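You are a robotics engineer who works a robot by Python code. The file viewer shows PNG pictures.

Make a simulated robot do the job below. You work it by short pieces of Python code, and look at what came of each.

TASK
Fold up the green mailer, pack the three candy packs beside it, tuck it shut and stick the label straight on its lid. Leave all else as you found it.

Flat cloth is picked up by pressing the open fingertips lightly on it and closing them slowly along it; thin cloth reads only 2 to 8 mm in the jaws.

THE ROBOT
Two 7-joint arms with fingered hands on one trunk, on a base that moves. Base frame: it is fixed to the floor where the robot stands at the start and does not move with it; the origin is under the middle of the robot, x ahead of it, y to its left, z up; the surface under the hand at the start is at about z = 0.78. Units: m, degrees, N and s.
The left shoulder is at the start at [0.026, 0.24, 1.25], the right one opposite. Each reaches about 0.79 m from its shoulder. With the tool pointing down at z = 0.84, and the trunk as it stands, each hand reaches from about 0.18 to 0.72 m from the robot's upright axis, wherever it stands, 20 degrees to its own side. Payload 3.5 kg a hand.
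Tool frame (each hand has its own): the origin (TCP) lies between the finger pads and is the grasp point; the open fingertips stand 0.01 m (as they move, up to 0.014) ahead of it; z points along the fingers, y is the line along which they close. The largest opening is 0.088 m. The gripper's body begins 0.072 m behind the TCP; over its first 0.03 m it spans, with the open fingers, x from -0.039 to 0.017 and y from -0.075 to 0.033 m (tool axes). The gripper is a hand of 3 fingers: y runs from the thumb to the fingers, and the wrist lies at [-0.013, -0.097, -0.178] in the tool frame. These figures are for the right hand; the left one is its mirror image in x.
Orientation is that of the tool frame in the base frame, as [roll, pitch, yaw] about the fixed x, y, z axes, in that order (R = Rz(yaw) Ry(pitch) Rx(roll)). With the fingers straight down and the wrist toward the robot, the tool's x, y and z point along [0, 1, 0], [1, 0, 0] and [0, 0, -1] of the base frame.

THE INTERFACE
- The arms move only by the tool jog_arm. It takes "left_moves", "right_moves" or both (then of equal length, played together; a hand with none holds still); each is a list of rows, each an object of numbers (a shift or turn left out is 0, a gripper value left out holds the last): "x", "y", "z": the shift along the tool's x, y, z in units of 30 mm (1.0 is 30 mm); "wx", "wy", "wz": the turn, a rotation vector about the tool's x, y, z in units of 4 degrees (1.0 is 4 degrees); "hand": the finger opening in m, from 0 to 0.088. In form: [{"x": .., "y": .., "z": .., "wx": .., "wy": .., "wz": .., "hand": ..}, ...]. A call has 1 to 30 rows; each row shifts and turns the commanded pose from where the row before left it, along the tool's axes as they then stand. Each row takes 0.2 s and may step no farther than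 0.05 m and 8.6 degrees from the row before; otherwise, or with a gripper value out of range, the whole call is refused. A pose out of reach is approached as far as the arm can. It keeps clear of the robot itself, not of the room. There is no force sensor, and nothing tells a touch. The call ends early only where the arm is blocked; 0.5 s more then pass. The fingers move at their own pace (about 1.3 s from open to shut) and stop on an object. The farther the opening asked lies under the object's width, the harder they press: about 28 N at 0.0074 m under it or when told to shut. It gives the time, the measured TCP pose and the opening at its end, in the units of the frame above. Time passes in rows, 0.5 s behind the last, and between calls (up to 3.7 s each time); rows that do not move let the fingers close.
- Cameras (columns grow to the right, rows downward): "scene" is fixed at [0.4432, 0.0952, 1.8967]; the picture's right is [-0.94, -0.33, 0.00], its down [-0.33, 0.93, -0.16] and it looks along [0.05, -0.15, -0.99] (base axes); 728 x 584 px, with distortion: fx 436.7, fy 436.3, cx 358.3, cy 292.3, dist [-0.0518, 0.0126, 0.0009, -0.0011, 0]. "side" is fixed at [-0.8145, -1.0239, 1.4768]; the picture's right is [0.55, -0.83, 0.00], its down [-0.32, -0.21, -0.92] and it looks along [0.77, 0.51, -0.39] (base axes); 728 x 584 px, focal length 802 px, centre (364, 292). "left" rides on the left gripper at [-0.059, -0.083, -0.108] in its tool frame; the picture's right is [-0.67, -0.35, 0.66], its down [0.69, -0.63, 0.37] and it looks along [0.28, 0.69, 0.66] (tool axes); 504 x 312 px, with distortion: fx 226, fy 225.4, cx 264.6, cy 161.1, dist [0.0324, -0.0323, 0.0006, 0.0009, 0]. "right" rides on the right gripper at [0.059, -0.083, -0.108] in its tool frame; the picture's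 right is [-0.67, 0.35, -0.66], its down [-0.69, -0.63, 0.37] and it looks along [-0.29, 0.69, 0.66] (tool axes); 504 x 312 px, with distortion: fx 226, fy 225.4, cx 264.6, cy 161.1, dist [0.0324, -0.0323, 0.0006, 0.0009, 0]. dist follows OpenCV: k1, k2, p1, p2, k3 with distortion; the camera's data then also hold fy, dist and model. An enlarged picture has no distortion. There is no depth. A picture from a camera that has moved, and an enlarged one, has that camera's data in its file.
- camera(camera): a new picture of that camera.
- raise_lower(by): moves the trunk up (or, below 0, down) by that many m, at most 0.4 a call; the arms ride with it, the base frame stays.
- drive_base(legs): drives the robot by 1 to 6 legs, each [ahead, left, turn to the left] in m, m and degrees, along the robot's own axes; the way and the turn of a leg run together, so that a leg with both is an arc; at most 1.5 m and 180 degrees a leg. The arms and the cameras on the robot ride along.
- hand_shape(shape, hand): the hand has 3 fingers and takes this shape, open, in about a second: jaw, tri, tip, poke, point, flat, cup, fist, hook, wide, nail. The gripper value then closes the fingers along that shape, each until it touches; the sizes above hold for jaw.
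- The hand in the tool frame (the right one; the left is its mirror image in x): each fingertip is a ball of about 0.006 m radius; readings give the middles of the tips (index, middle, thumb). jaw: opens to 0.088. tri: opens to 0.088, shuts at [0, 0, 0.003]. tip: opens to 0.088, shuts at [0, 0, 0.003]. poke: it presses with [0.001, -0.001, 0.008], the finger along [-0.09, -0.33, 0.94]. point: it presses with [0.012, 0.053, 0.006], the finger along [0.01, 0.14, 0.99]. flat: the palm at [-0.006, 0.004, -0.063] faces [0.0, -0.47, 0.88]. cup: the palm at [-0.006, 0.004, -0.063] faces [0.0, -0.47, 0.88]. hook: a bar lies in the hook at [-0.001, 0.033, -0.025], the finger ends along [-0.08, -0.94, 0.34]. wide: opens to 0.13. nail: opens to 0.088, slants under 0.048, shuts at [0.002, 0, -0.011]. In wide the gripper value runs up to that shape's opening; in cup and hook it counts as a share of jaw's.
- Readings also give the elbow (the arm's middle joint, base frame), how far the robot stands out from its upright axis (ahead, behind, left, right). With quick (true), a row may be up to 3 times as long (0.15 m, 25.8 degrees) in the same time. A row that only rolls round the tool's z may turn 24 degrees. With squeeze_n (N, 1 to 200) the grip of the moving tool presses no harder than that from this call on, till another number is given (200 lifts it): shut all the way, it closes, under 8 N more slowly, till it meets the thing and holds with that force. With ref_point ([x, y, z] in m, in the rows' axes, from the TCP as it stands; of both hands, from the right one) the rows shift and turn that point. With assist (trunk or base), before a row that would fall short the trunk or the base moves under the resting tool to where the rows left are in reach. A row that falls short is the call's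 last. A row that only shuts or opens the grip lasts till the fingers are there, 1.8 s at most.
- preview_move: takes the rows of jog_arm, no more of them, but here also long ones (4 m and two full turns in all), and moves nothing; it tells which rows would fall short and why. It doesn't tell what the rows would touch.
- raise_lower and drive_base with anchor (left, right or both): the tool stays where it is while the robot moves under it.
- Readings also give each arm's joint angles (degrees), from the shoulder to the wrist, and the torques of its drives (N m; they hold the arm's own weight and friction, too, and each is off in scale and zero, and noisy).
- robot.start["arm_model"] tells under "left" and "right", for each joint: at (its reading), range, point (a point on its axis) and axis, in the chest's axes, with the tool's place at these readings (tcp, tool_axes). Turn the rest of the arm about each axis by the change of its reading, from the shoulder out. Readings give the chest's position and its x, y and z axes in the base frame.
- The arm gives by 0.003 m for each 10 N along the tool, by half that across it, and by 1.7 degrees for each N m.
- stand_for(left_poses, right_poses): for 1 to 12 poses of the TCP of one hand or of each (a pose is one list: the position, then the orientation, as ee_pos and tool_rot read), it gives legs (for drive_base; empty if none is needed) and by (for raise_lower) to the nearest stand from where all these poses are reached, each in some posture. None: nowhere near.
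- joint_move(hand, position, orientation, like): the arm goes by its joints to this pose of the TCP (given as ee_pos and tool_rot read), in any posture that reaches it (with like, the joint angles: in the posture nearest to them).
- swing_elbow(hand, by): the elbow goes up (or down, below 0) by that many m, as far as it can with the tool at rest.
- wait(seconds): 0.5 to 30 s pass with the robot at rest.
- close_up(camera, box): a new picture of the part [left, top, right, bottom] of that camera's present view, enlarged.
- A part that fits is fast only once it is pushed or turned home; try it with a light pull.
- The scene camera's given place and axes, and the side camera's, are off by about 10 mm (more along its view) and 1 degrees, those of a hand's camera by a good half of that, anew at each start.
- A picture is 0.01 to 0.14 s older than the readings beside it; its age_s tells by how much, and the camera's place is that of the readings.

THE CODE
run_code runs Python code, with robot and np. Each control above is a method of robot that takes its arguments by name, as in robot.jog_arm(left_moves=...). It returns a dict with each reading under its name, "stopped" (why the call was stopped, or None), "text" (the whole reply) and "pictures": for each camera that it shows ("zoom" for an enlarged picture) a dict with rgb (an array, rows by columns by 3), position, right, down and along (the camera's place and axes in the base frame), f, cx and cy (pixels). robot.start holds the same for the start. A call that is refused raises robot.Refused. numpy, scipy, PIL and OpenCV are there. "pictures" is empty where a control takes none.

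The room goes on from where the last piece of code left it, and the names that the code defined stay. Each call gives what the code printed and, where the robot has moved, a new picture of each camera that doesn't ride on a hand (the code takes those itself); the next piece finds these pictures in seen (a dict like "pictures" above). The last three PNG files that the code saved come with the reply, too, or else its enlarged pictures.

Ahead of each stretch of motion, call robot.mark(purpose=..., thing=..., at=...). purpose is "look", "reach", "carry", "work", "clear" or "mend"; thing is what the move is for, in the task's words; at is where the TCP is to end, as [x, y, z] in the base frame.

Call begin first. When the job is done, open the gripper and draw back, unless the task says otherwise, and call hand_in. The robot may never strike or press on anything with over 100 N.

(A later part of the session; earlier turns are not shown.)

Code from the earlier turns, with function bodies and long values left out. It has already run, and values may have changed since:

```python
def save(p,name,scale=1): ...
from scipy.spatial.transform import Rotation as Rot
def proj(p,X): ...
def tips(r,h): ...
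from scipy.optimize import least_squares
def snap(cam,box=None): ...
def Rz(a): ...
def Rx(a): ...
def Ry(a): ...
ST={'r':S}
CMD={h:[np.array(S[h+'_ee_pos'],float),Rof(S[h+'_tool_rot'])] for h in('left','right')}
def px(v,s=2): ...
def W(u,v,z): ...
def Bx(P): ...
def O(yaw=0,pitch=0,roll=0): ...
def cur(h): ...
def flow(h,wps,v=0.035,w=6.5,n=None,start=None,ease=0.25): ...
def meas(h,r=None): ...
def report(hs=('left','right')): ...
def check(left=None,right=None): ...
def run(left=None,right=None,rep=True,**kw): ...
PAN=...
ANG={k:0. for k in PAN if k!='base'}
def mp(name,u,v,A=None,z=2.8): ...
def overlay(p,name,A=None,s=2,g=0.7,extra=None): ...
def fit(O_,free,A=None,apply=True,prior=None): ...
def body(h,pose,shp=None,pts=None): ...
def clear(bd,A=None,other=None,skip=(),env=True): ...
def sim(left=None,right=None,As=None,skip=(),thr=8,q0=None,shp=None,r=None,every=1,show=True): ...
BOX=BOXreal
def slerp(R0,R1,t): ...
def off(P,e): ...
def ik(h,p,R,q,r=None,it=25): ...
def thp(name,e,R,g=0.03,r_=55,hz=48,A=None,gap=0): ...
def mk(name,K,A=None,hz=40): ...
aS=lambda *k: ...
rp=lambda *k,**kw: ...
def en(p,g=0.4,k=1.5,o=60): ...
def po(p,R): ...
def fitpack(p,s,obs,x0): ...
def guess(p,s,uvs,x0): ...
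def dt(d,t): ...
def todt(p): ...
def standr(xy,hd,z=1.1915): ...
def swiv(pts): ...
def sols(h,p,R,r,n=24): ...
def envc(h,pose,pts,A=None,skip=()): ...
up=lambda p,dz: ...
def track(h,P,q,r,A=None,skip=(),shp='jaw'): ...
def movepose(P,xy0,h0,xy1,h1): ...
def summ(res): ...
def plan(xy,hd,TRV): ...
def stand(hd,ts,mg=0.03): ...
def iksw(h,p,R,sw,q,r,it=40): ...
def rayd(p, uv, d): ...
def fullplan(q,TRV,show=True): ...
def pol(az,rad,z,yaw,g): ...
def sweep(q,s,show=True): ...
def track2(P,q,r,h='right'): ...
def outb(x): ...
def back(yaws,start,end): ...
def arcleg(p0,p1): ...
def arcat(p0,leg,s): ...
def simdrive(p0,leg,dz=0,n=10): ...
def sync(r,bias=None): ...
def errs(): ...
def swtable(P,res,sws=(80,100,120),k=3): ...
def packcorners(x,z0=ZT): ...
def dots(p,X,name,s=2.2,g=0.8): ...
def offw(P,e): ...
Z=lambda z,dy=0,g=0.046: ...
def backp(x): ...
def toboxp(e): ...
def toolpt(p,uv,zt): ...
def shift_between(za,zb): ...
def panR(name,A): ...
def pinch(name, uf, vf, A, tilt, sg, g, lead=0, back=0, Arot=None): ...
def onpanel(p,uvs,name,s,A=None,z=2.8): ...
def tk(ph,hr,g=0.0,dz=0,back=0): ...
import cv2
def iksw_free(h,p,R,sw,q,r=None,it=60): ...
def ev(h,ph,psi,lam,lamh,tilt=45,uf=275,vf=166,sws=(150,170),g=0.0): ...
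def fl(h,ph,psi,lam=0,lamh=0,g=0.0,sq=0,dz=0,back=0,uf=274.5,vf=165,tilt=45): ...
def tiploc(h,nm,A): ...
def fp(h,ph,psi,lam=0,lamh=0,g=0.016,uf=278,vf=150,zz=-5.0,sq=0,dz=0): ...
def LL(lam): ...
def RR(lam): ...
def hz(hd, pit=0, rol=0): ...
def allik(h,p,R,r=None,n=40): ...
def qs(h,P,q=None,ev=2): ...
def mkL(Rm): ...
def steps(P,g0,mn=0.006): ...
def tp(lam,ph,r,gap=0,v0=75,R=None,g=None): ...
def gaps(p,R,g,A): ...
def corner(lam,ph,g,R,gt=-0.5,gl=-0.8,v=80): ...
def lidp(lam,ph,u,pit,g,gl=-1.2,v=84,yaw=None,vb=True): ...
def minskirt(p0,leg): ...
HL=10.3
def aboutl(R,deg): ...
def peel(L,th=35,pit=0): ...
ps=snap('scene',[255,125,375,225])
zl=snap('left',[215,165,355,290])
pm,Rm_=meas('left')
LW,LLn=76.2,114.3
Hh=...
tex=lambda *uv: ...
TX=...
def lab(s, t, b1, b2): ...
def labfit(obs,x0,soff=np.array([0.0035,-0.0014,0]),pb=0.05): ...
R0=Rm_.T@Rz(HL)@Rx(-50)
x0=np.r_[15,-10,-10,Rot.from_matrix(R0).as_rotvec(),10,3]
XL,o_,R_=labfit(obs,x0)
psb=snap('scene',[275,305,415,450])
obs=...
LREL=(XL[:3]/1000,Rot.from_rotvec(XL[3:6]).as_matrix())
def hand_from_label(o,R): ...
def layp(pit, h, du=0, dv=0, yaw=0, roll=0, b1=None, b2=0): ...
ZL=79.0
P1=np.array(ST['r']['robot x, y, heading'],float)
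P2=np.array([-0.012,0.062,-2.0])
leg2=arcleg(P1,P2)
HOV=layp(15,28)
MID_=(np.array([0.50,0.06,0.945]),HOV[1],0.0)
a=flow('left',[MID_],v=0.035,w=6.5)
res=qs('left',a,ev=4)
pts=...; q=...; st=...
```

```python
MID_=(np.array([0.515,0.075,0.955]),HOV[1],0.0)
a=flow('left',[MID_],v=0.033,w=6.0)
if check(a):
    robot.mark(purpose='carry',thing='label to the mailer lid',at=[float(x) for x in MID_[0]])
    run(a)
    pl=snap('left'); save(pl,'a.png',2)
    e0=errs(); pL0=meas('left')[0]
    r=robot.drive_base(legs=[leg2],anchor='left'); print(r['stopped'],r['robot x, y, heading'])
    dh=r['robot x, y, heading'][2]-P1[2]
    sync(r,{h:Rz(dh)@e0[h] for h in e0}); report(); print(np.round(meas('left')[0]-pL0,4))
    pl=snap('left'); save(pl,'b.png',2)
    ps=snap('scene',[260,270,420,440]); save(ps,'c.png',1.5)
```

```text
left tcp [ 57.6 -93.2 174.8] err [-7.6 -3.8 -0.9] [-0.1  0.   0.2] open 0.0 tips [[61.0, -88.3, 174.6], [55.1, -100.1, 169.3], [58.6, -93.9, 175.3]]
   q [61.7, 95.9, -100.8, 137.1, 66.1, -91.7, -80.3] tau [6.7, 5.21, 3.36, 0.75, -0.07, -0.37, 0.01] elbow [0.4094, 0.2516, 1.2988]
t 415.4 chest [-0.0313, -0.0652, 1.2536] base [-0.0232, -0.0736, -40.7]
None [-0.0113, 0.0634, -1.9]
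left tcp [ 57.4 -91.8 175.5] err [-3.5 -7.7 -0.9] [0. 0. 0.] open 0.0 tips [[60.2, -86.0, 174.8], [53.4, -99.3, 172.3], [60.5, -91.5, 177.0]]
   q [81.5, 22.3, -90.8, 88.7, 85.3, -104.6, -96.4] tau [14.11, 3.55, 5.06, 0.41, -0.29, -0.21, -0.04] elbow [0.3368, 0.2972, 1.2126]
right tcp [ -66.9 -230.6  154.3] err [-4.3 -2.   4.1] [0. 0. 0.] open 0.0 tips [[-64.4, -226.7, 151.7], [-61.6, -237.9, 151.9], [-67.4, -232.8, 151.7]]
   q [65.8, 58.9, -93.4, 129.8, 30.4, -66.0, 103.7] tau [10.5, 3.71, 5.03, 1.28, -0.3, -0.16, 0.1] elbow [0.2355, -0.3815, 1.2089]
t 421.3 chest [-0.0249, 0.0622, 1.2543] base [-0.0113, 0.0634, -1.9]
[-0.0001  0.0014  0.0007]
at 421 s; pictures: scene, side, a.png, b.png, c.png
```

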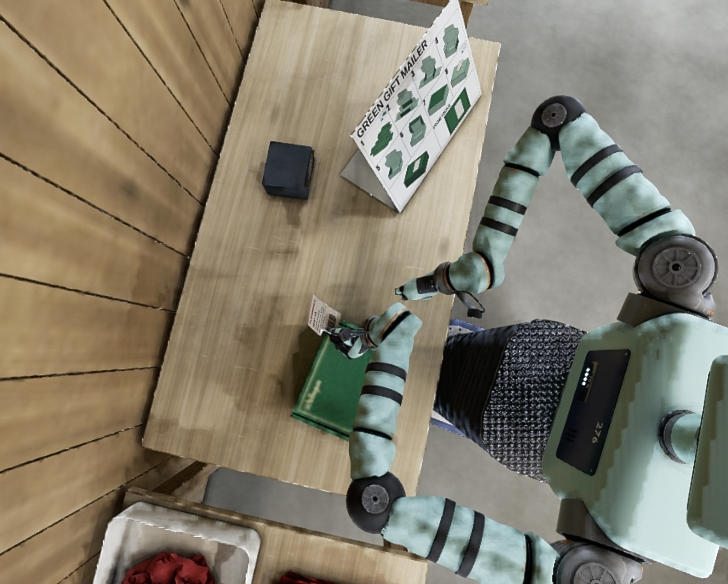

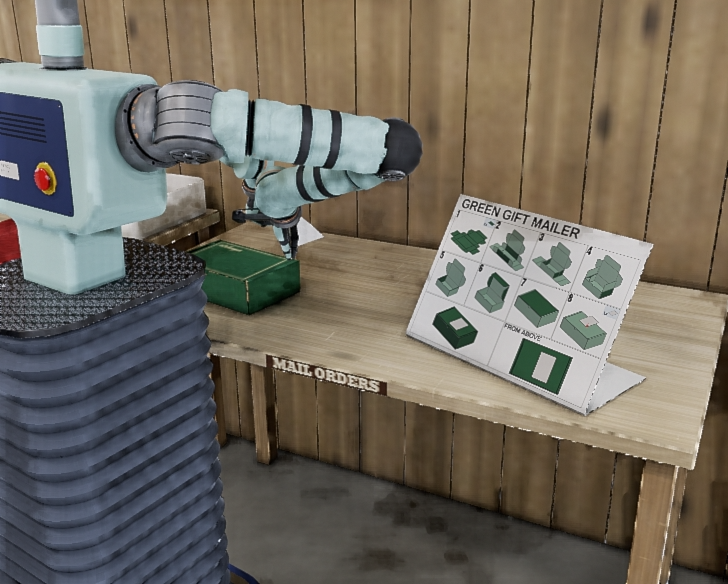

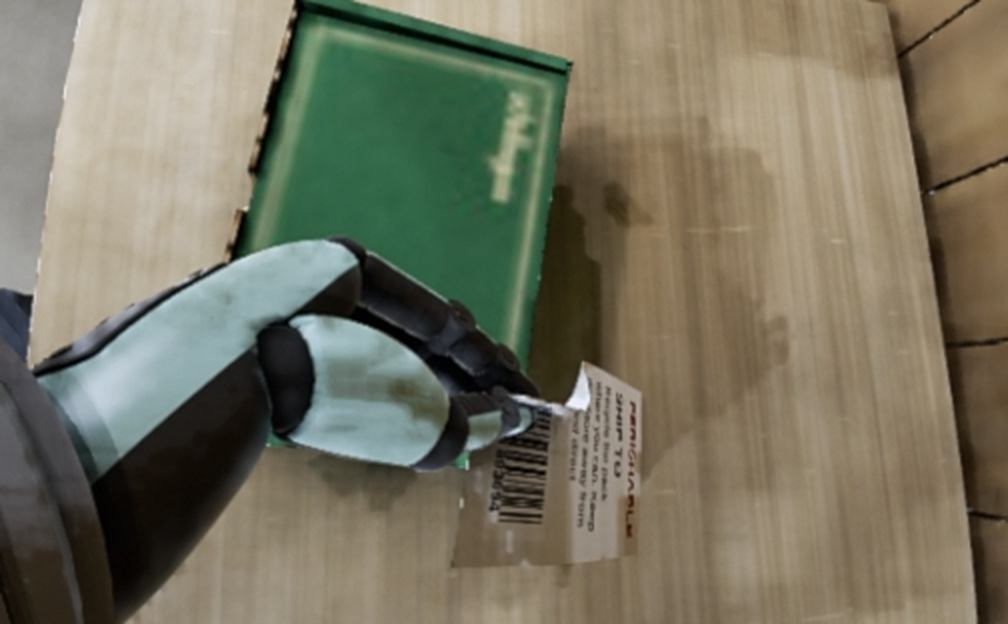

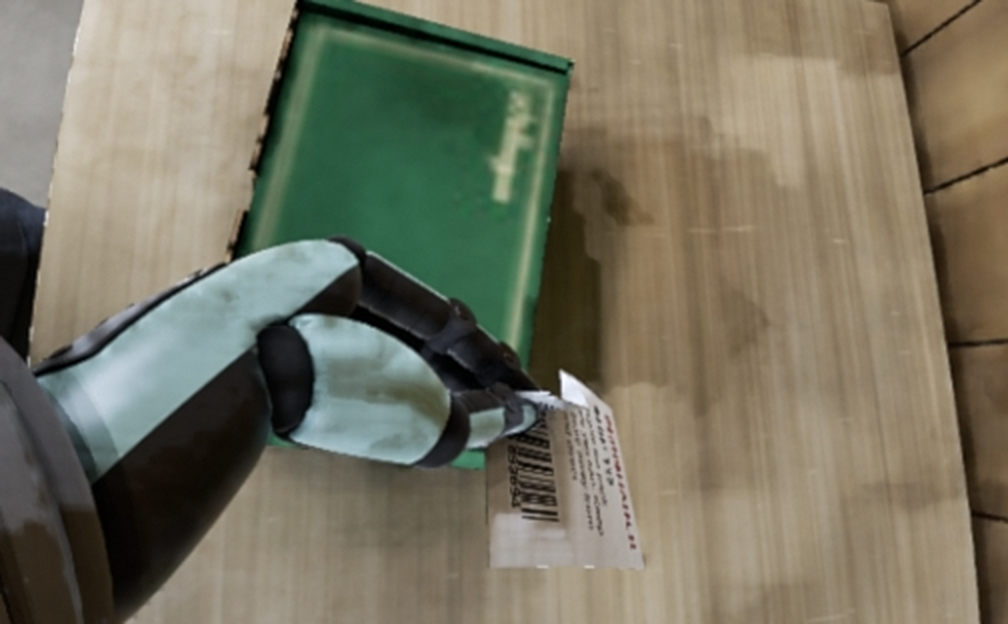

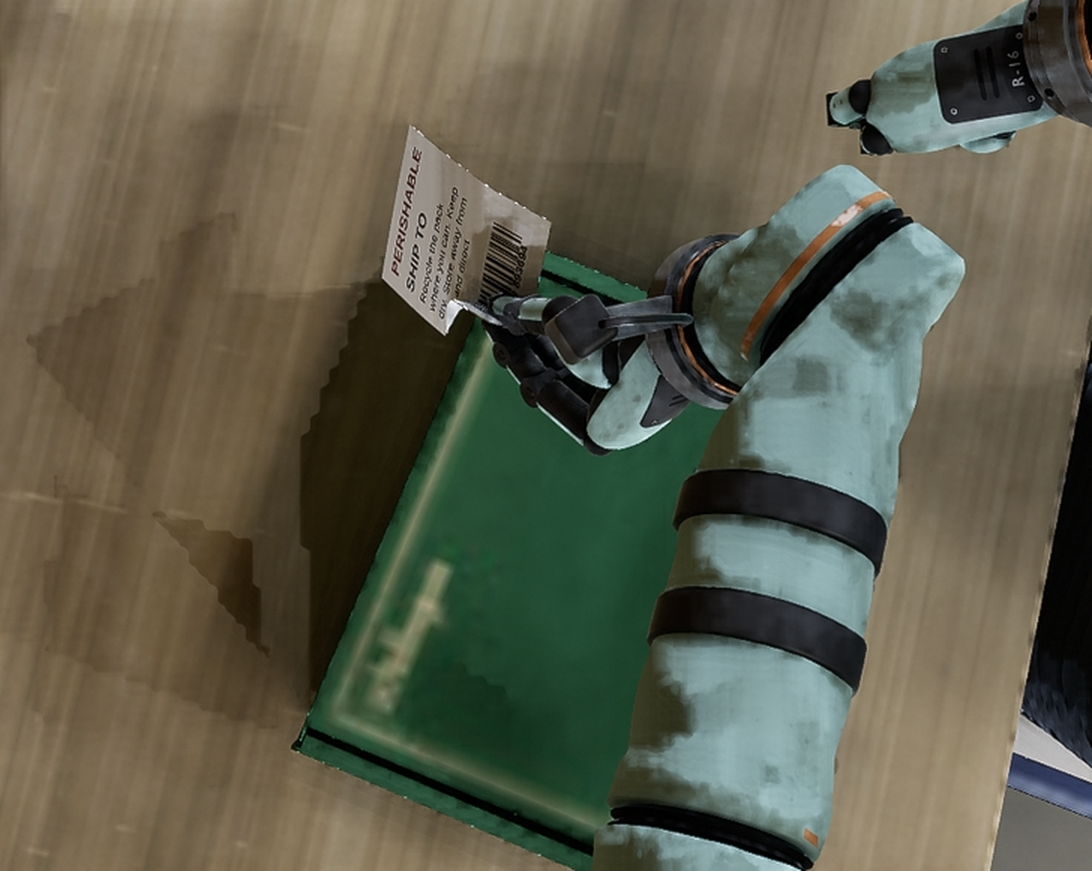

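```python
zl=snap('left',[225,170,345,295]); save(zl,'a.png',2)
ps=snap('scene',[295,290,355,345]); save(ps,'b.png',1.5)
zs=snap('side',[270,200,335,260]); save(zs,'c.png',1.3); print(ST['r']['left_fingertips'])
```

```text
[[-0.0052, 0.0035, 0.0017], [0.0089, -0.0017, -0.0003], [-0.0025, -0.0018, 0.0016]]
at 421 s; pictures: a.png, b.png, c.png
```

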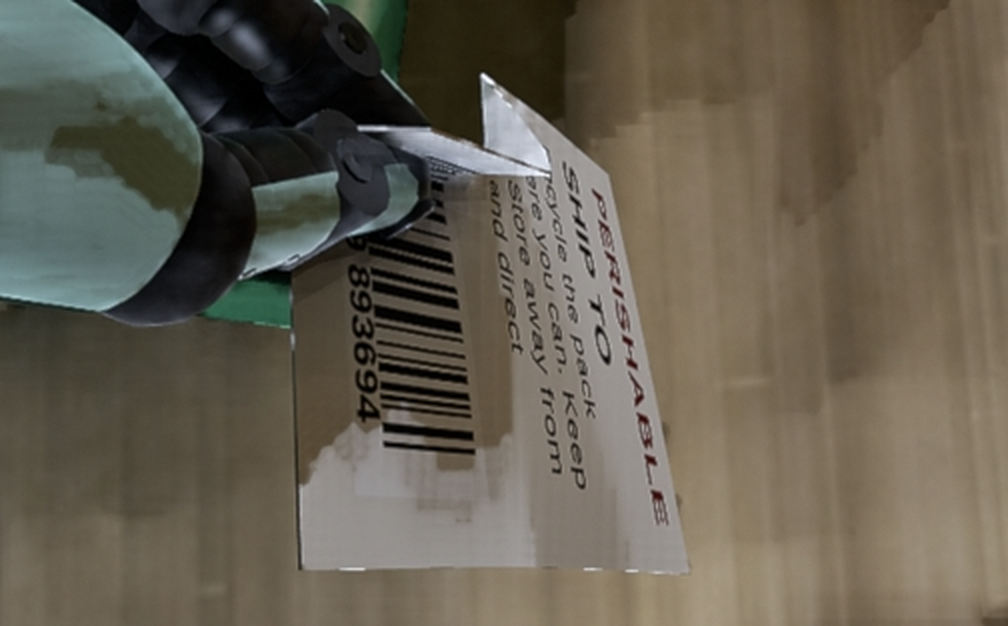

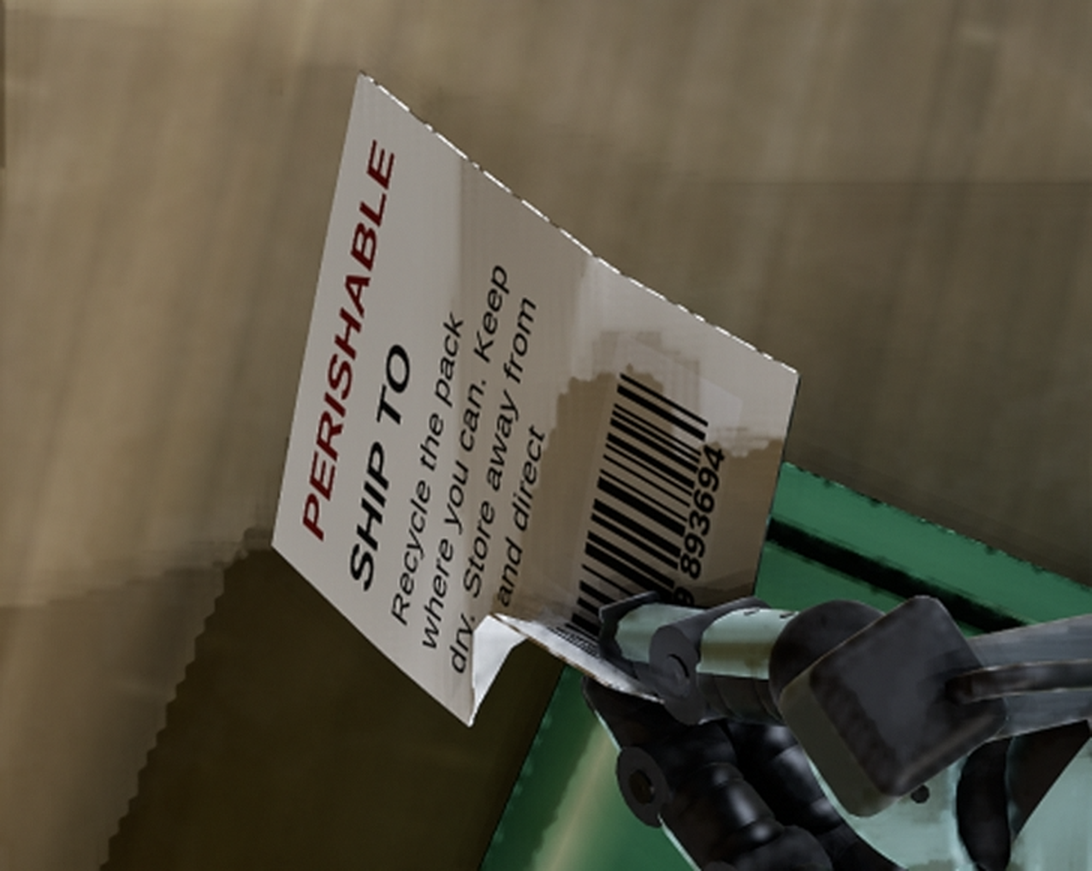

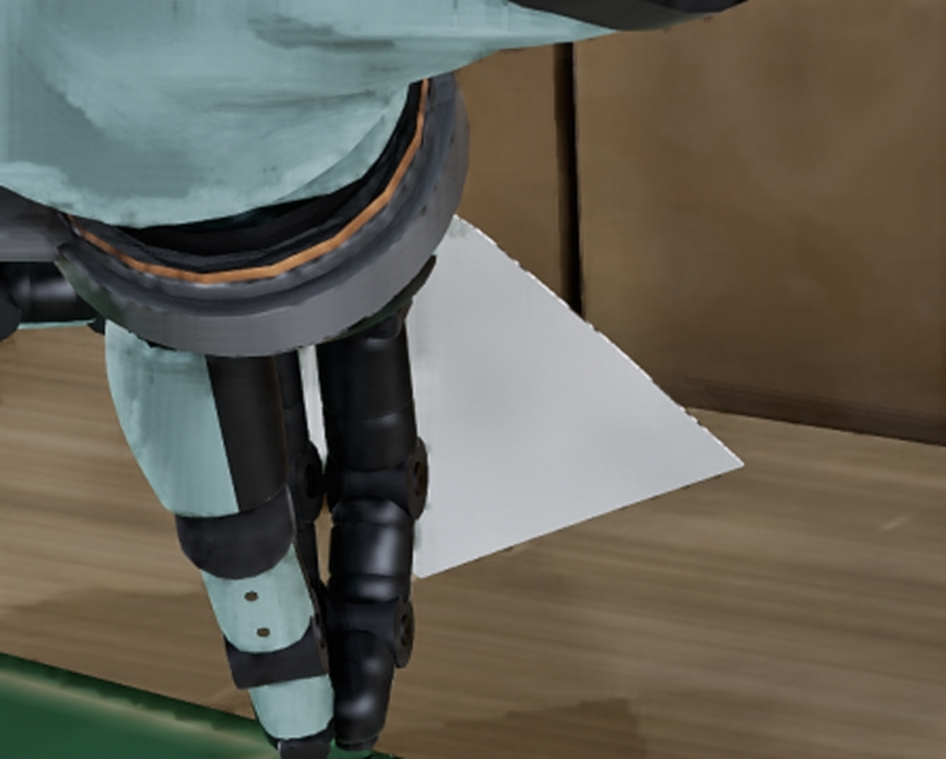

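```python
obs=[(zl,2,(609,175),'FL'),(zl,2,(690,573),'FR'),(zl,2,(301,569),'NR'),(zl,2,(475,454),'bRF'),(zl,2,(384,449),'bRN'),(zl,2,(604,190),'Pl'),(zl,2,(669,523),'Er'),
(ps,1.5,(272,545),'FL'),(ps,1.5,(360,72),'FR'),(ps,1.5,(798,373),'NR'),(ps,1.5,(622,373),'bRF'),(ps,1.5,(707,424),'bRN'),(ps,1.5,(302,525),'Pl'),(ps,1.5,(377,140),'Er'),(zs,1.3,(744,464),'FR'),(zs,1.3,(420,578),'FL')]
XL2,o_,R_=labfit(obs,XL.copy(),soff=np.array([0.001,0,0]),pb=0.01)
Rm_=meas('left')[1]
pts=[o_+R_@lab(s,t,*XL2[6:]) for s in(0,38.1,76.2,114.3) for t in(-38.1,-12.7,12.7,38.1)]
dots(zl,np.array(pts)+Rm_@np.array([0,0.002,0]),'a.png',s=2); dots(ps,np.array(pts)+[0.001,0,0],'b.png',s=1.5); dots(zs,np.array(pts),'c.png',s=1.3)
print(np.round((tips(ST['r'],'left')-o_)@R_*1000,1)); print(np.round(Bx(np.array(pts))[[0,3,12,15]],1))
```

```text
res [3.1, 2.9, 3.1, 2.7, 2.8, 2.3, 2.7, 2.9, 3.2, 2.8, 3.1, 3.4, 3.1, 2.8, 0.6, 0.0]
origin(tool) [  6.2  -8.6 -10.9] bends [10.2  3.5] rpy world [-30.5  35.3 -13. ] TCP in label [11.1 10.   2.6]
[[12.9 15.2  6.2]
 [10.7  5.2 -5.1]
 [12.7  9.2  5.6]]
[[  54.1 -134.7  200. ]
 [  42.8  -66.2  168.5]
 [ 135.6 -156.4  123.8]
 [ 124.4  -88.    92.2]]
at 421 s; pictures: a.png, b.png, c.png
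```

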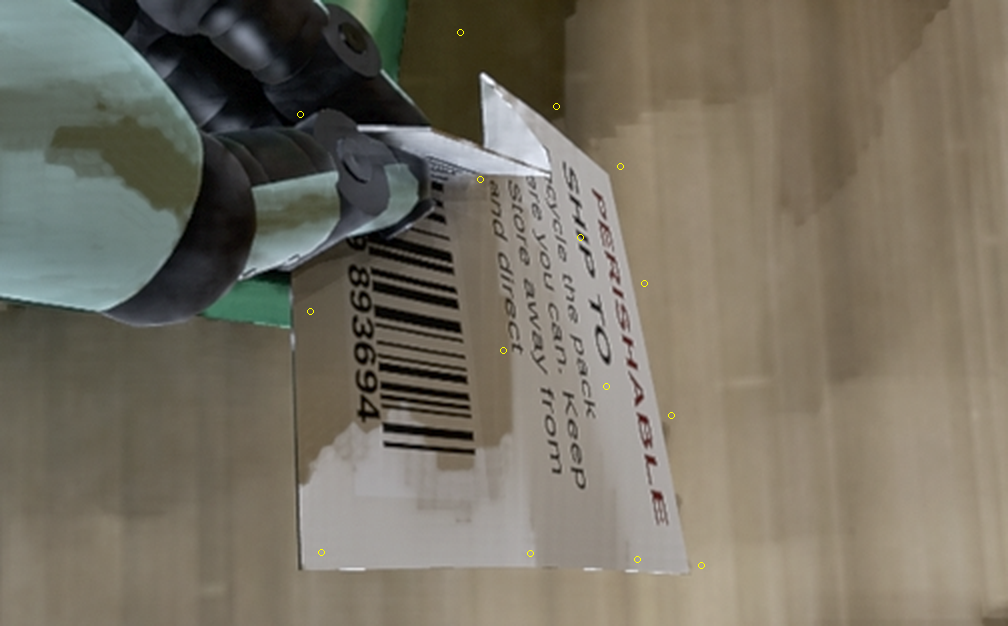

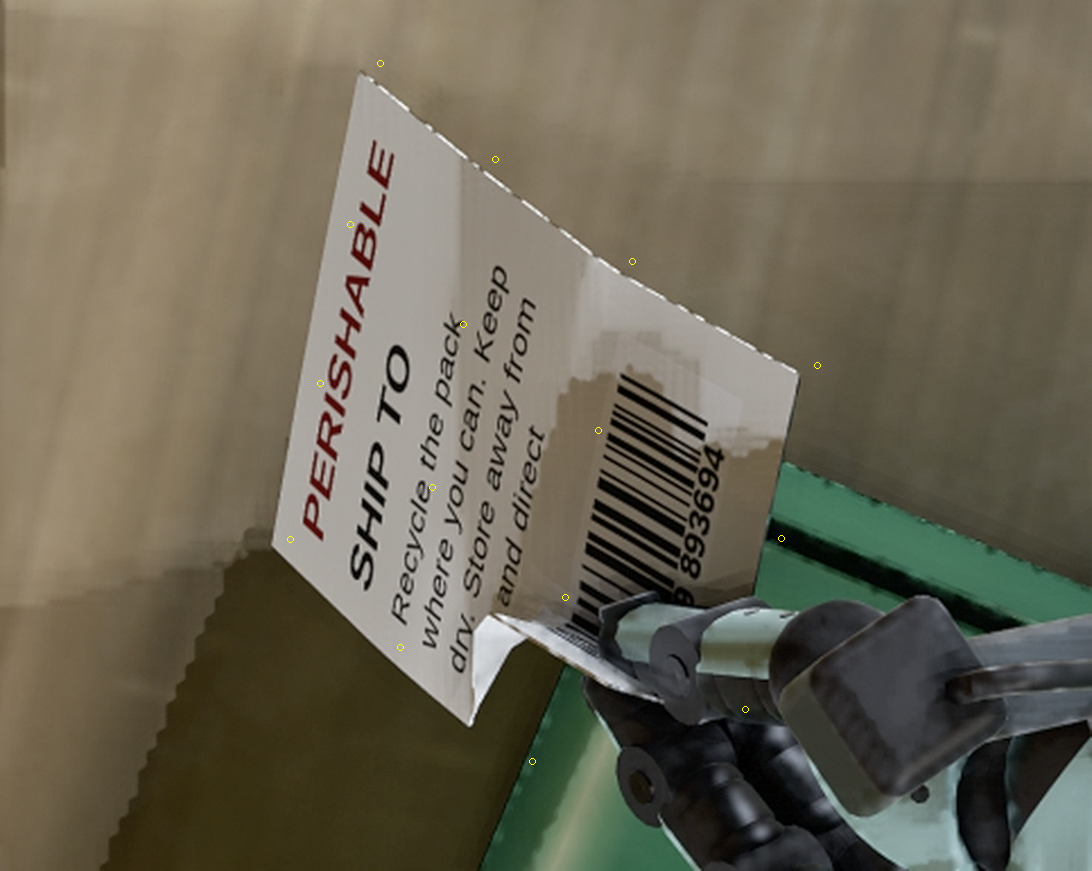

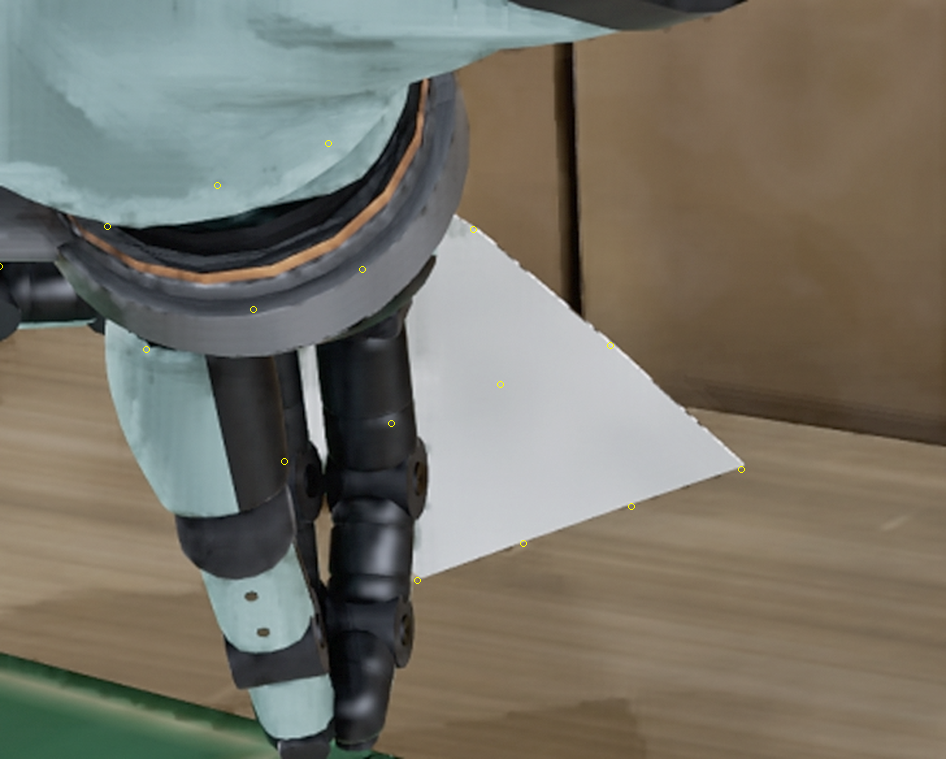

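```python
XL=XL2.copy(); LREL=(XL[:3]/1000,Rot.from_rotvec(XL[3:6]).as_matrix())
def layp(pit,h,du=0,dv=0,yaw=0,roll=0,b1=None,b2=None):
    b1=XL[6] if b1 is None else b1; b2=XL[7] if b2 is None else b2
    R=Rz(BOX['th']+yaw)@Ry(pit)@Rx(roll); F=W(LLn/2+du,-20+dv,ZL+h)
    return hand_from_label(F-R@lab(LLn,0,b1,b2),R)
qn=ST['r']['left_joint angles']
for pit in(40,35,28,20,12):
    ps_=layp(pit,0); q,e,pts=ik('left',ps_[0],ps_[1],qn,None,80)
    low=(W(-41,-10,106),ps_[1],0.0); q2,e2,pts2=ik('left',low[0],low[1],q,None,80)
    print(pit,np.round(Bx(ps_[0]),1),np.round(q).astype(int),round(e*1000),'wrist',np.round(pts[5],2),'| low',np.round(q2).astype(int),np.round(pts2[5],2),clear(body('left',low,'jaw',pts2),ANG)[:2],'turn',round(np.degrees(Rot.from_matrix(ps_[1]@Rm_.T).magnitude())))
```

```text
40 [ -8.7 -10.  158.3] [  84   27 -105  104   94 -124  -88] 0 wrist [0.32 0.07 1.07] | low [  78   22 -110  103   89 -123  -83] [0.29 0.08 1.02] [(9.5, 'mtip', 'lid'), (21.3, 'middle', 'tuck')] turn 26
35 [-15.4 -10.  152.3] [  83   25 -108  105   91 -126  -80] 0 wrist [0.3  0.08 1.05] | low [  78   21 -112  103   87 -126  -76] [0.28 0.08 1.01] [(9.1, 'mtip', 'lid'), (19.2, 'middle', 'tuck')] turn 26
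28 [-23.8 -10.  142.9] [  82   21 -113  105   89 -130  -69] 0 wrist [0.28 0.08 1.03] | low [  77   18 -115  102   86 -130  -67] [0.26 0.08 0.99] [(8.8, 'mtip', 'lid'), (15.0, 'middle', 'tuck')] turn 28
20 [-31.9 -10.  131. ] [  79   17 -117  103   88 -137  -57] 0 wrist [0.26 0.08 0.99] | low [  76   15 -119  100   86 -136  -56] [0.25 0.08 0.97] [(8.6, 'mtip', 'lid'), (10.5, 'middle', 'tuck')] turn 31
12 [-38.3 -10.  118.1] [  75   14 -121   99   88 -145  -44] 0 wrist [0.24 0.08 0.96] | low [  74   13 -121   97   87 -145  -45] [0.24 0.08 0.95] [(5.7, 'middle', 'lid'), (6.5, 'middle', 'tuck')] turn 36
at 421 s; pictures: none, as the robot has not moved
```

```python
eL=np.array([-3.3,-6.8,-0.8]); eR=np.array([-4.0,-2.2,3.8])
l0=off([cur('left')],-eL)[0]; H1=layp(33,16)
mid=((l0[0]+H1[0])/2+[0,0,0.006],slerp(l0[1],H1[1],0.6),0.0)
a=flow('left',[mid,H1],start=l0,v=0.018,w=4.5)
def labpts(P,b=None):
    b=XL[6:] if b is None else b; o=P[0]+P[1]@LREL[0]; R=P[1]@LREL[1]
    return np.array([o+R@lab(s,t,*b) for s,t in((LLn,LW/2),(LLn,-LW/2),(0,-LW/2),(0,LW/2))])
print([np.round(Bx(labpts(x))[:2,2]).tolist() for x in a])
RT=O(66,6,0)
preT=(W(45,-125,125),RT,0.0)
b=flow('right',[(W(-5,-195,150),slerp(CMD['right'][1],RT,0.55),0.0),preT],start=off([cur('right')],-eR)[0],v=0.024,w=5)
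print(len(a),len(b)); q1=sim(a,b,thr=45,skip=[('l','*','lid'),('l','*','tuck')]+[(h,'*',k) for h in 'lr' for k in PAN])
tk_=(W(38,-20,82),RT,0.0); sim([(W(-41,-10,106),layp(28,0)[1],0.0)],[tk_],q0=q1,thr=45,skip=[(h,'*',k) for h in 'lr' for k in PAN])
if check(off(a,eL),off(b,eR)):
    robot.mark(purpose='carry',thing='label to the mailer lid',at=[float(x) for x in H1[0]])
    run(off(a,eL),off(b,eR)); print(ST['r']['left_fingertips'])
    zl=snap('left',[215,140,375,300]); save(zl,'a.png',2)
    ps=snap('scene',[300,325,390,400]); save(ps,'b.png',1.5)
    zs=snap('side',[205,215,305,300]); save(zs,'c.png',1.5)
```

```text
[[94.0, 122.0], [95.0, 120.0], [97.0, 117.0], [99.0, 113.0], [100.0, 110.0], [99.0, 105.0], [97.0, 100.0], [95.0, 95.0]]
8 9
{'left': [86.0, 24.0, -110.0, 108.0, 93.0, -127.0, -76.0], 'right': [95.0, 29.0, -124.0, 82.0, 45.0, 3.0, 58.0]}
0  L cam/other:36 R cam/other:36
{'left': [79.0, 17.0, -117.0, 102.0, 86.0, -128.0, -67.0], 'right': [92.0, 7.0, -129.0, 62.0, 51.0, 5.0, 64.0]}
left tcp [-18.5  -8.6 164.2] err [-3.9 -5.4 -2.3] [-0.4  0.1 -0.1] open 0.0 tips [[-15.1, -3.4, 166.2], [-22.5, -11.9, 157.2], [-17.7, -9.7, 163.7]]
   q [87.0, 24.0, -110.8, 108.2, 93.9, -126.4, -75.6] tau [13.33, 2.67, 4.29, 0.29, -0.1, -0.37, -0.06] elbow [0.341, 0.3019, 1.2369]
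right tcp [  45.9 -124.6  125.1] err [-3.1 -1.8  3.9] [-0.1 -0.   0.1] open 0.0 tips [[45.6, -120.2, 122.4], [54.5, -127.5, 122.7], [46.8, -126.8, 122.5]]
   q [94.9, 29.9, -124.1, 82.6, 46.2, 2.8, 57.3] tau [15.11, 4.11, 4.76, -1.54, 0.06, 0.02, 0.13] elbow [0.3244, -0.218, 1.2829]
t 423.6 chest [-0.0229, 0.0633, 1.2528] base [-0.0113, 0.0633, -1.9]
[[-0.0052, 0.0035, 0.0017], [0.0087, -0.0002, 0.0006], [0.0004, -0.001, 0.001]]
at 424 s; pictures: scene, side, a.png, b.png, c.png
```

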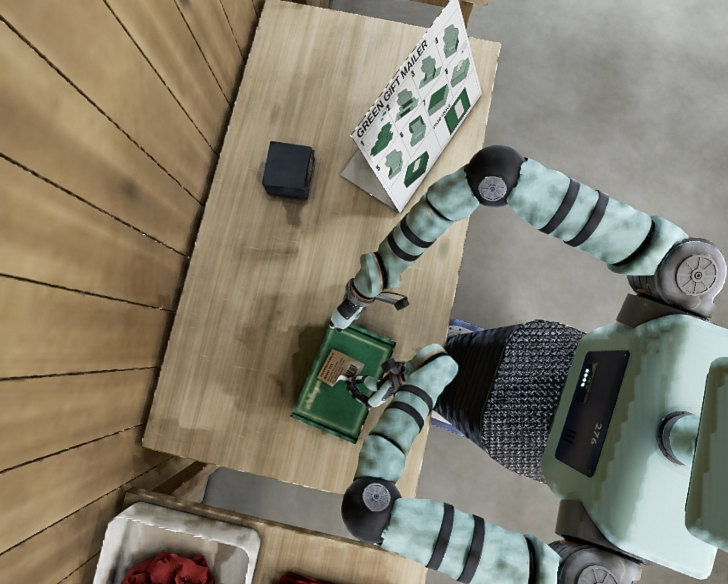

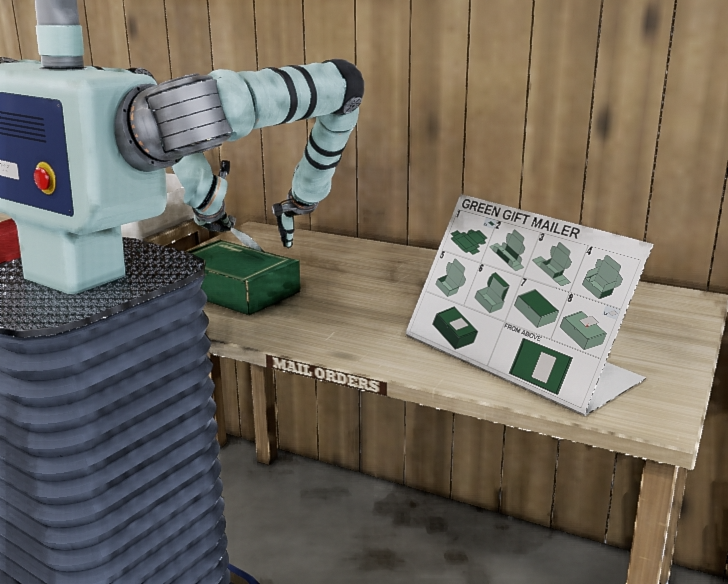

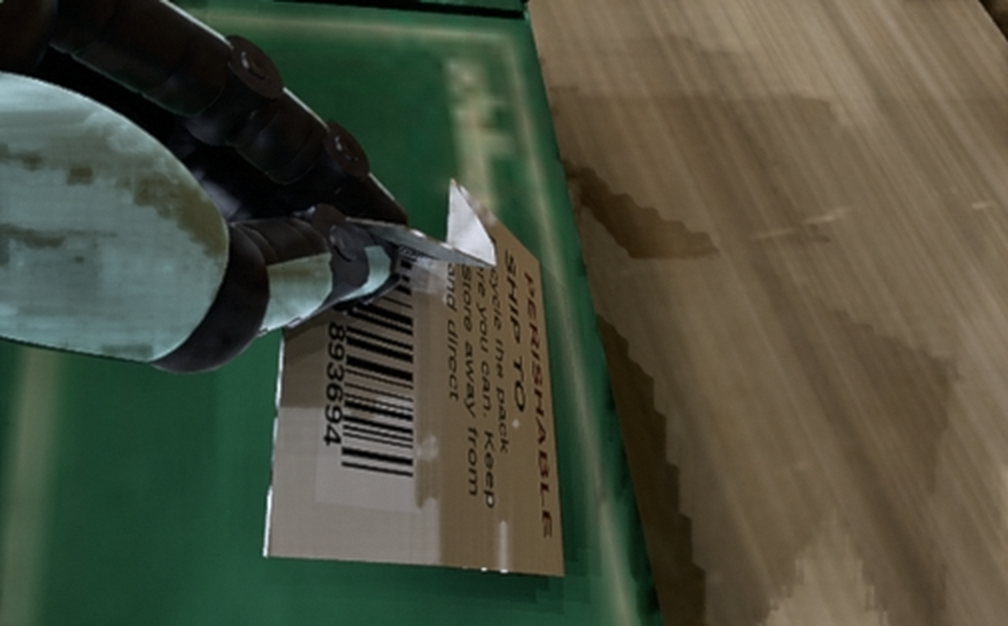

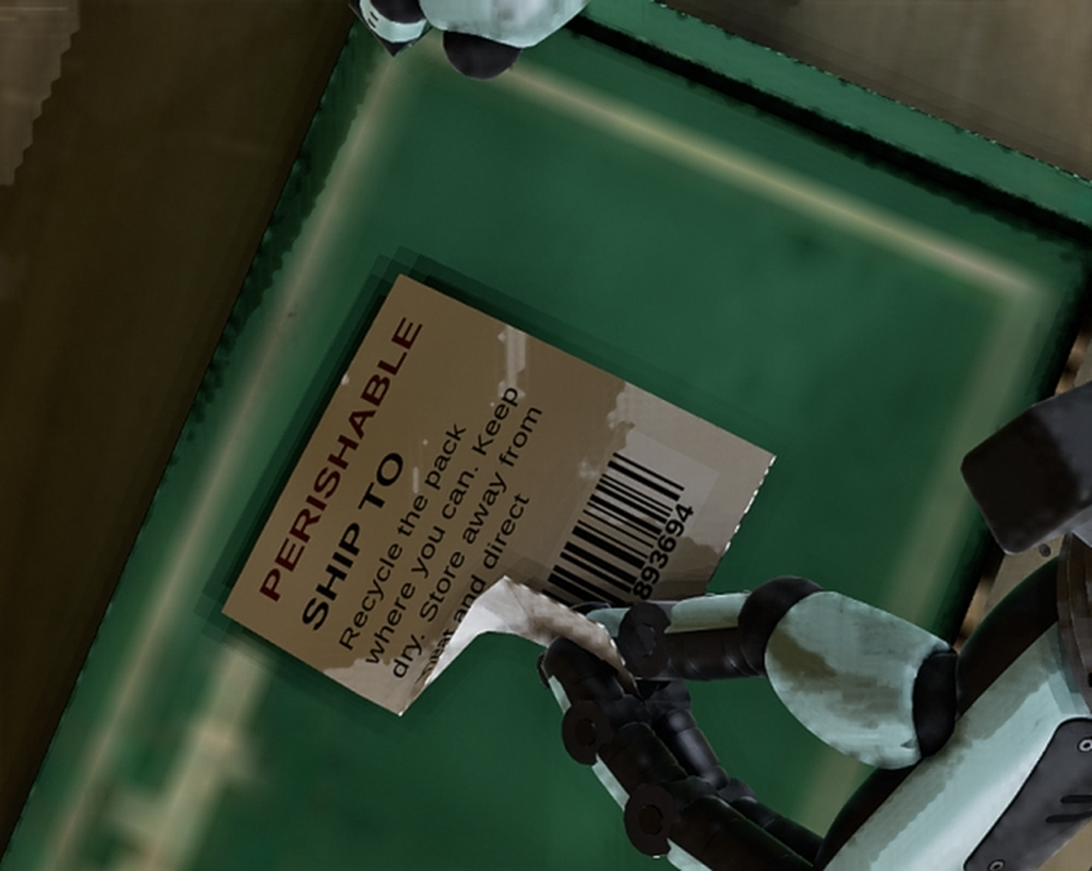

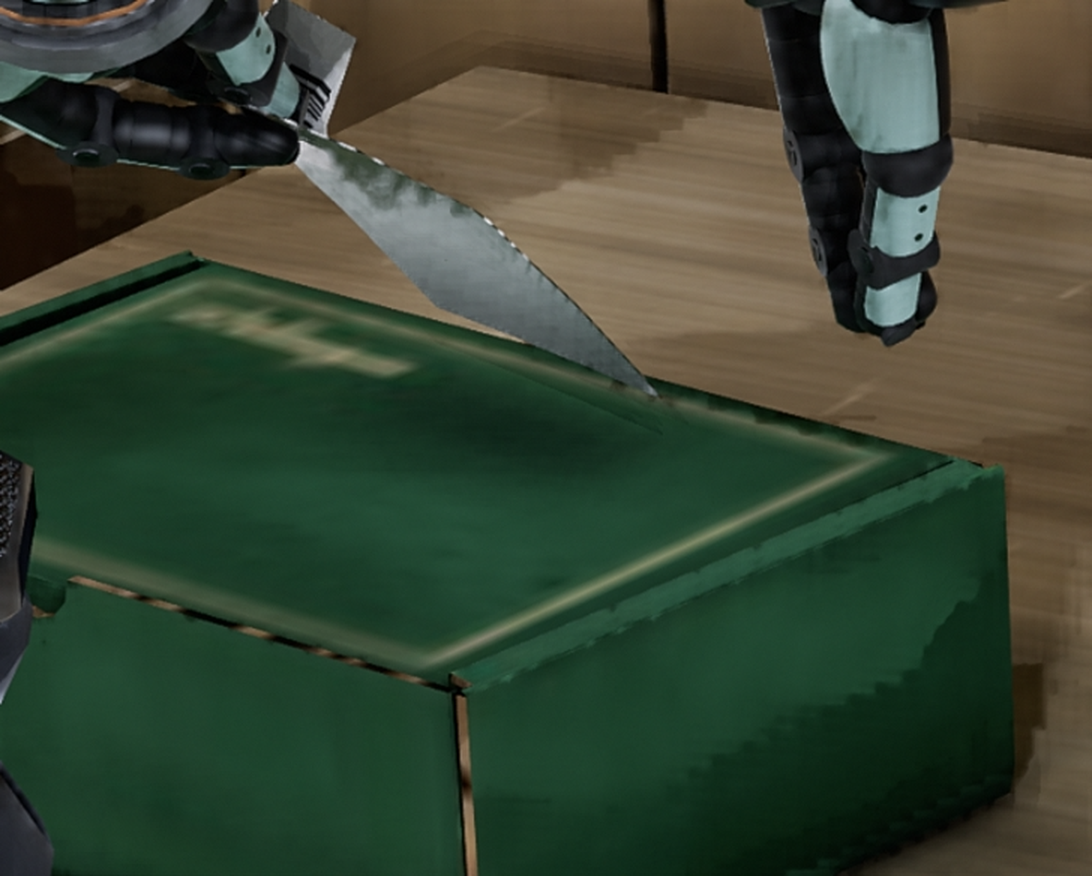

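```python
def campoff(p,s,obs):
    # pixel shift that puts the modelled box corners on the seen ones
    d=[px(uv,s)-proj(p,W(*mp(k,u,v,None,z)))[0] for uv,(k,u,v,z) in obs]; print(np.round(np.array(d)*s,1).tolist()); return np.mean(d,0)*s
dS=campoff(zs,1.5,[((1003,467),('outR',83,-202.5,0)),((466,681),('outR',-83,-202.5,0)),((187,253),('outL',83,202.5,0))])
def labfit2(obs,x0,pb=0.01):
    pm,Rm=meas('left')
    def rs(x):
        R=Rm@Rot.from_rotvec(x[3:6]).as_matrix(); o=pm+Rm@x[:3]/1000; r=[]
        for p,s,uv,k in obs:
            X=o+R@lab(*(TX[k] if isinstance(k,str) else k),x[6],x[7]); near=np.linalg.norm(X-p['position'])<0.5
            r+=list((proj(p,X+(x[8:11]/1000 if near else 0))[0]-px(uv,s))/p['f']*np.linalg.norm(X-p['position'])*1000)
        return np.r_[r,pb*(x[6]-x0[6]),pb*(x[7]-x0[7]),0.1*x[8:11]]
    so=least_squares(rs,np.r_[x0[:8],0,0,0]); x=so.x; print('res',np.round(np.linalg.norm(so.fun[:-5].reshape(-1,2),axis=1),1).tolist(),'handcam off',np.round(x[8:],1))
    R=Rm@Rot.from_rotvec(x[3:6]).as_matrix(); o=pm+Rm@x[:3]/1000
    print('bends',np.round(x[6:8],1),'rpy box',np.round(Rot.from_matrix(Rz(-BOX['th'])@R).as_euler('xyz',degrees=True),1),'TCP in label',np.round((pm-o)@R*1000,1))
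    C=Bx(np.array([o+R@lab(*TX[k],*x[6:8]) for k in('FL','FR','NR','NL')])); print('FL FR NR NL',np.round(C,1).tolist(),'far edge yaw',round(np.degrees(np.arctan2(C[1,0]-C[0,0],C[0,1]-C[1,1])),1))
    return x[:8],o,R
obs=[(zl,2,(539,263),'FL'),(zl,2,(563,576),'FR'),(zl,2,(266,556),'NR'),(zl,2,(412,476),'bRF'),(zl,2,(342,465),'bRN'),(zl,2,(532,273),'Pl'),(zl,2,(552,538),'Er'),
(ps,1.5,(221,611),'FL'),(ps,1.5,(400,274),'FR'),(ps,1.5,(777,458),'NR'),(ps,1.5,(614,452),'bRF'),(ps,1.5,(684,489),'bRN'),(ps,1.5,(258,587),'Pl'),(ps,1.5,(405,317),'Er'),(zs,1.5,np.array((657,397))-dS,'FR'),(zs,1.5,np.array((436,306))-dS,'FL')]
XL2,o_,R_=labfit2(obs,XL)
pts=np.array([o_+R_@lab(s,t,*XL2[6:]) for s in(0,38.1,76.2,114.3) for t in(-38.1,-12.7,12.7,38.1)])
TG=np.array([W(u,v,ZL) for u in(57.15,-57.15) for v in(18.1,-58.1)])
overlay(ps,'b.png',s=1.5,extra=np.vstack([pts,TG])); dots(zs,pts,'c.png',s=1.5)
```

```text
[[-4.0, -2.6], [-3.8, -15.4], [4.1, 2.4]]
res [0.4, 0.3, 0.9, 0.2, 0.5, 1.5, 0.3, 0.3, 0.4, 0.9, 0.2, 0.6, 1.1, 0.5, 0.8, 0.4] handcam off [-4.6 -0.3  1.1]
bends [11.3  7.6] rpy box [ 4.  33.5 -3.1] TCP in label [8.  6.9 2.1]
FL FR NR NL [[58.6, 19.9, 90.7], [51.5, -55.8, 86.3], [-30.5, -52.7, 164.3], [-23.5, 23.0, 168.7]] far edge yaw -5.3
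at 424 s; pictures: b.png, c.png
```

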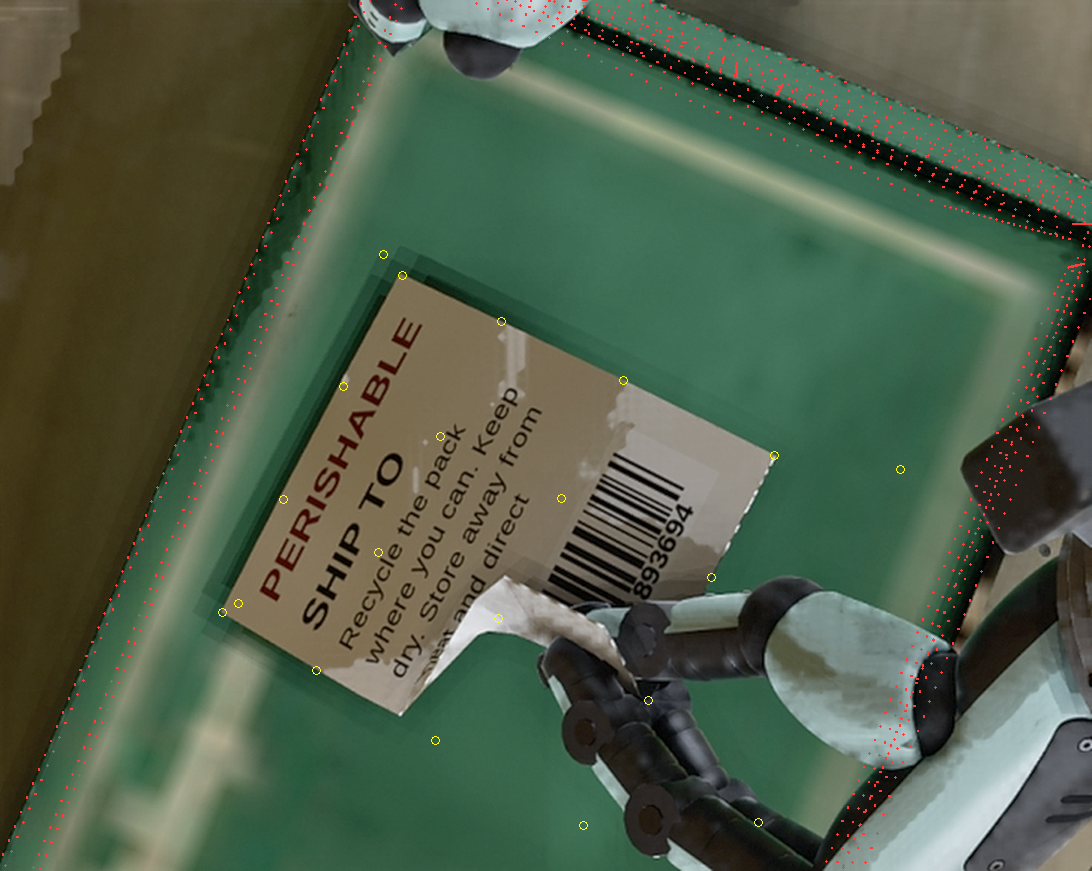

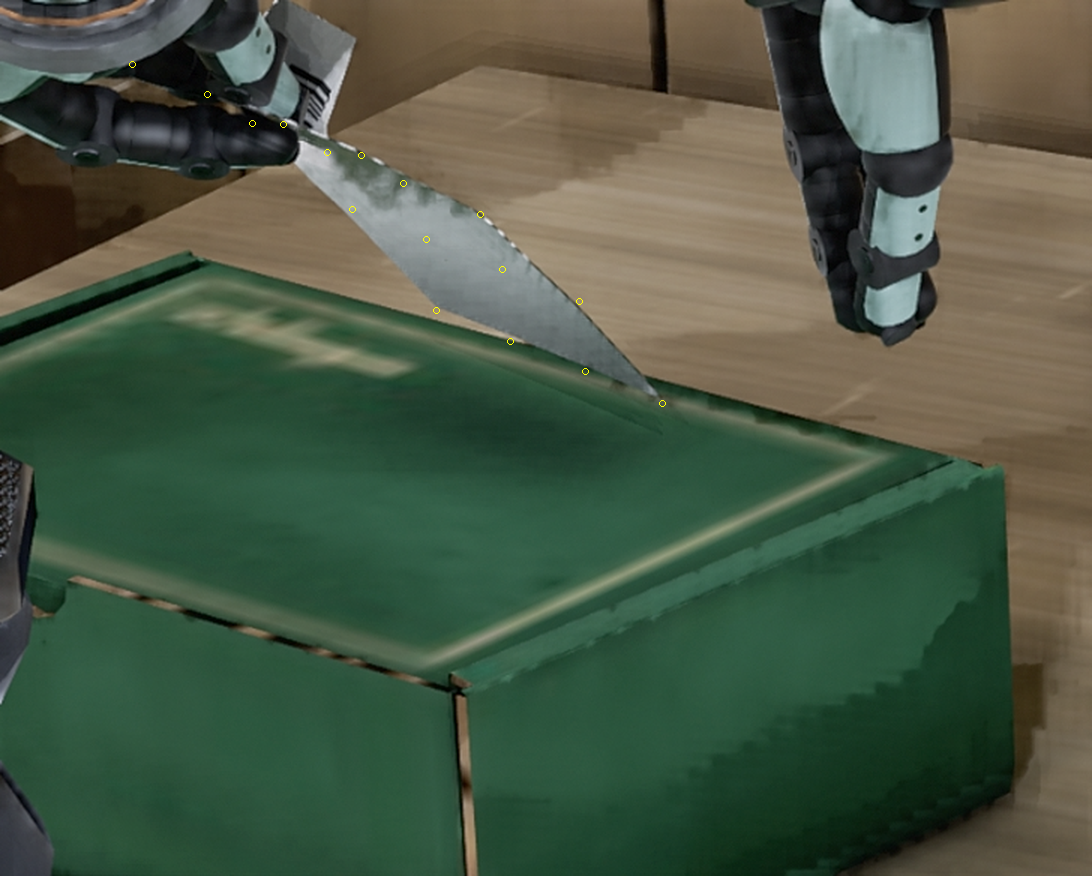

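```python
XL=XL2.copy(); LREL=(XL[:3]/1000,Rot.from_rotvec(XL[3:6]).as_matrix())
eL=np.array([-3.9,-5.6,-2.0]); dR=meas('left')[1]@CMD['left'][1].T
fixR=lambda P:[(x[0],dR.T@x[1],x[2]) for x in P]
a=fixR(off([layp(32,6),layp(30,3),layp(29,1)],eL))
print([np.round(Bx(x[0]),1).tolist() for x in [cur('left')]+a])
robot.mark(purpose='carry',thing='label onto the mailer lid',at=[float(x) for x in a[-1][0]])
run(a); print(ST['r']['left_fingertips'])
zl=snap('left',[215,140,375,300]); save(zl,'a.png',2)
ps=snap('scene',[300,325,390,400]); overlay(ps,'b.png',s=1.5,extra=np.vstack([labpts(meas('left')+(0,)),TG]))
zs=snap('side',[205,215,305,300]); save(zs,'c.png',1.5)
```

```text
[[-14.6, -3.2, 166.5], [-15.1, -7.5, 160.4], [-17.7, -7.5, 154.7], [-18.9, -7.5, 151.3]]
left tcp [-21.2 -13.5 150.2] err [-2.4 -6.1 -1.1] [ 0.1  0.  -0.1] open 0.0 tips [[-18.4, -8.0, 152.1], [-23.5, -17.9, 142.6], [-20.3, -14.6, 149.8]]
   q [85.5, 20.4, -112.6, 104.8, 93.7, -126.3, -66.5] tau [13.25, 2.88, 4.19, 0.6, -0.1, -0.45, 0.0] elbow [0.3395, 0.2869, 1.2239]
t 425.3 chest [-0.0229, 0.0632, 1.2527] base [-0.0113, 0.0633, -1.9]
[[-0.0052, 0.0035, 0.0017], [0.0089, -0.0005, 0.0016], [0.0004, -0.001, 0.001]]
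at 425 s; pictures: scene, side, a.png, b.png, c.png
```

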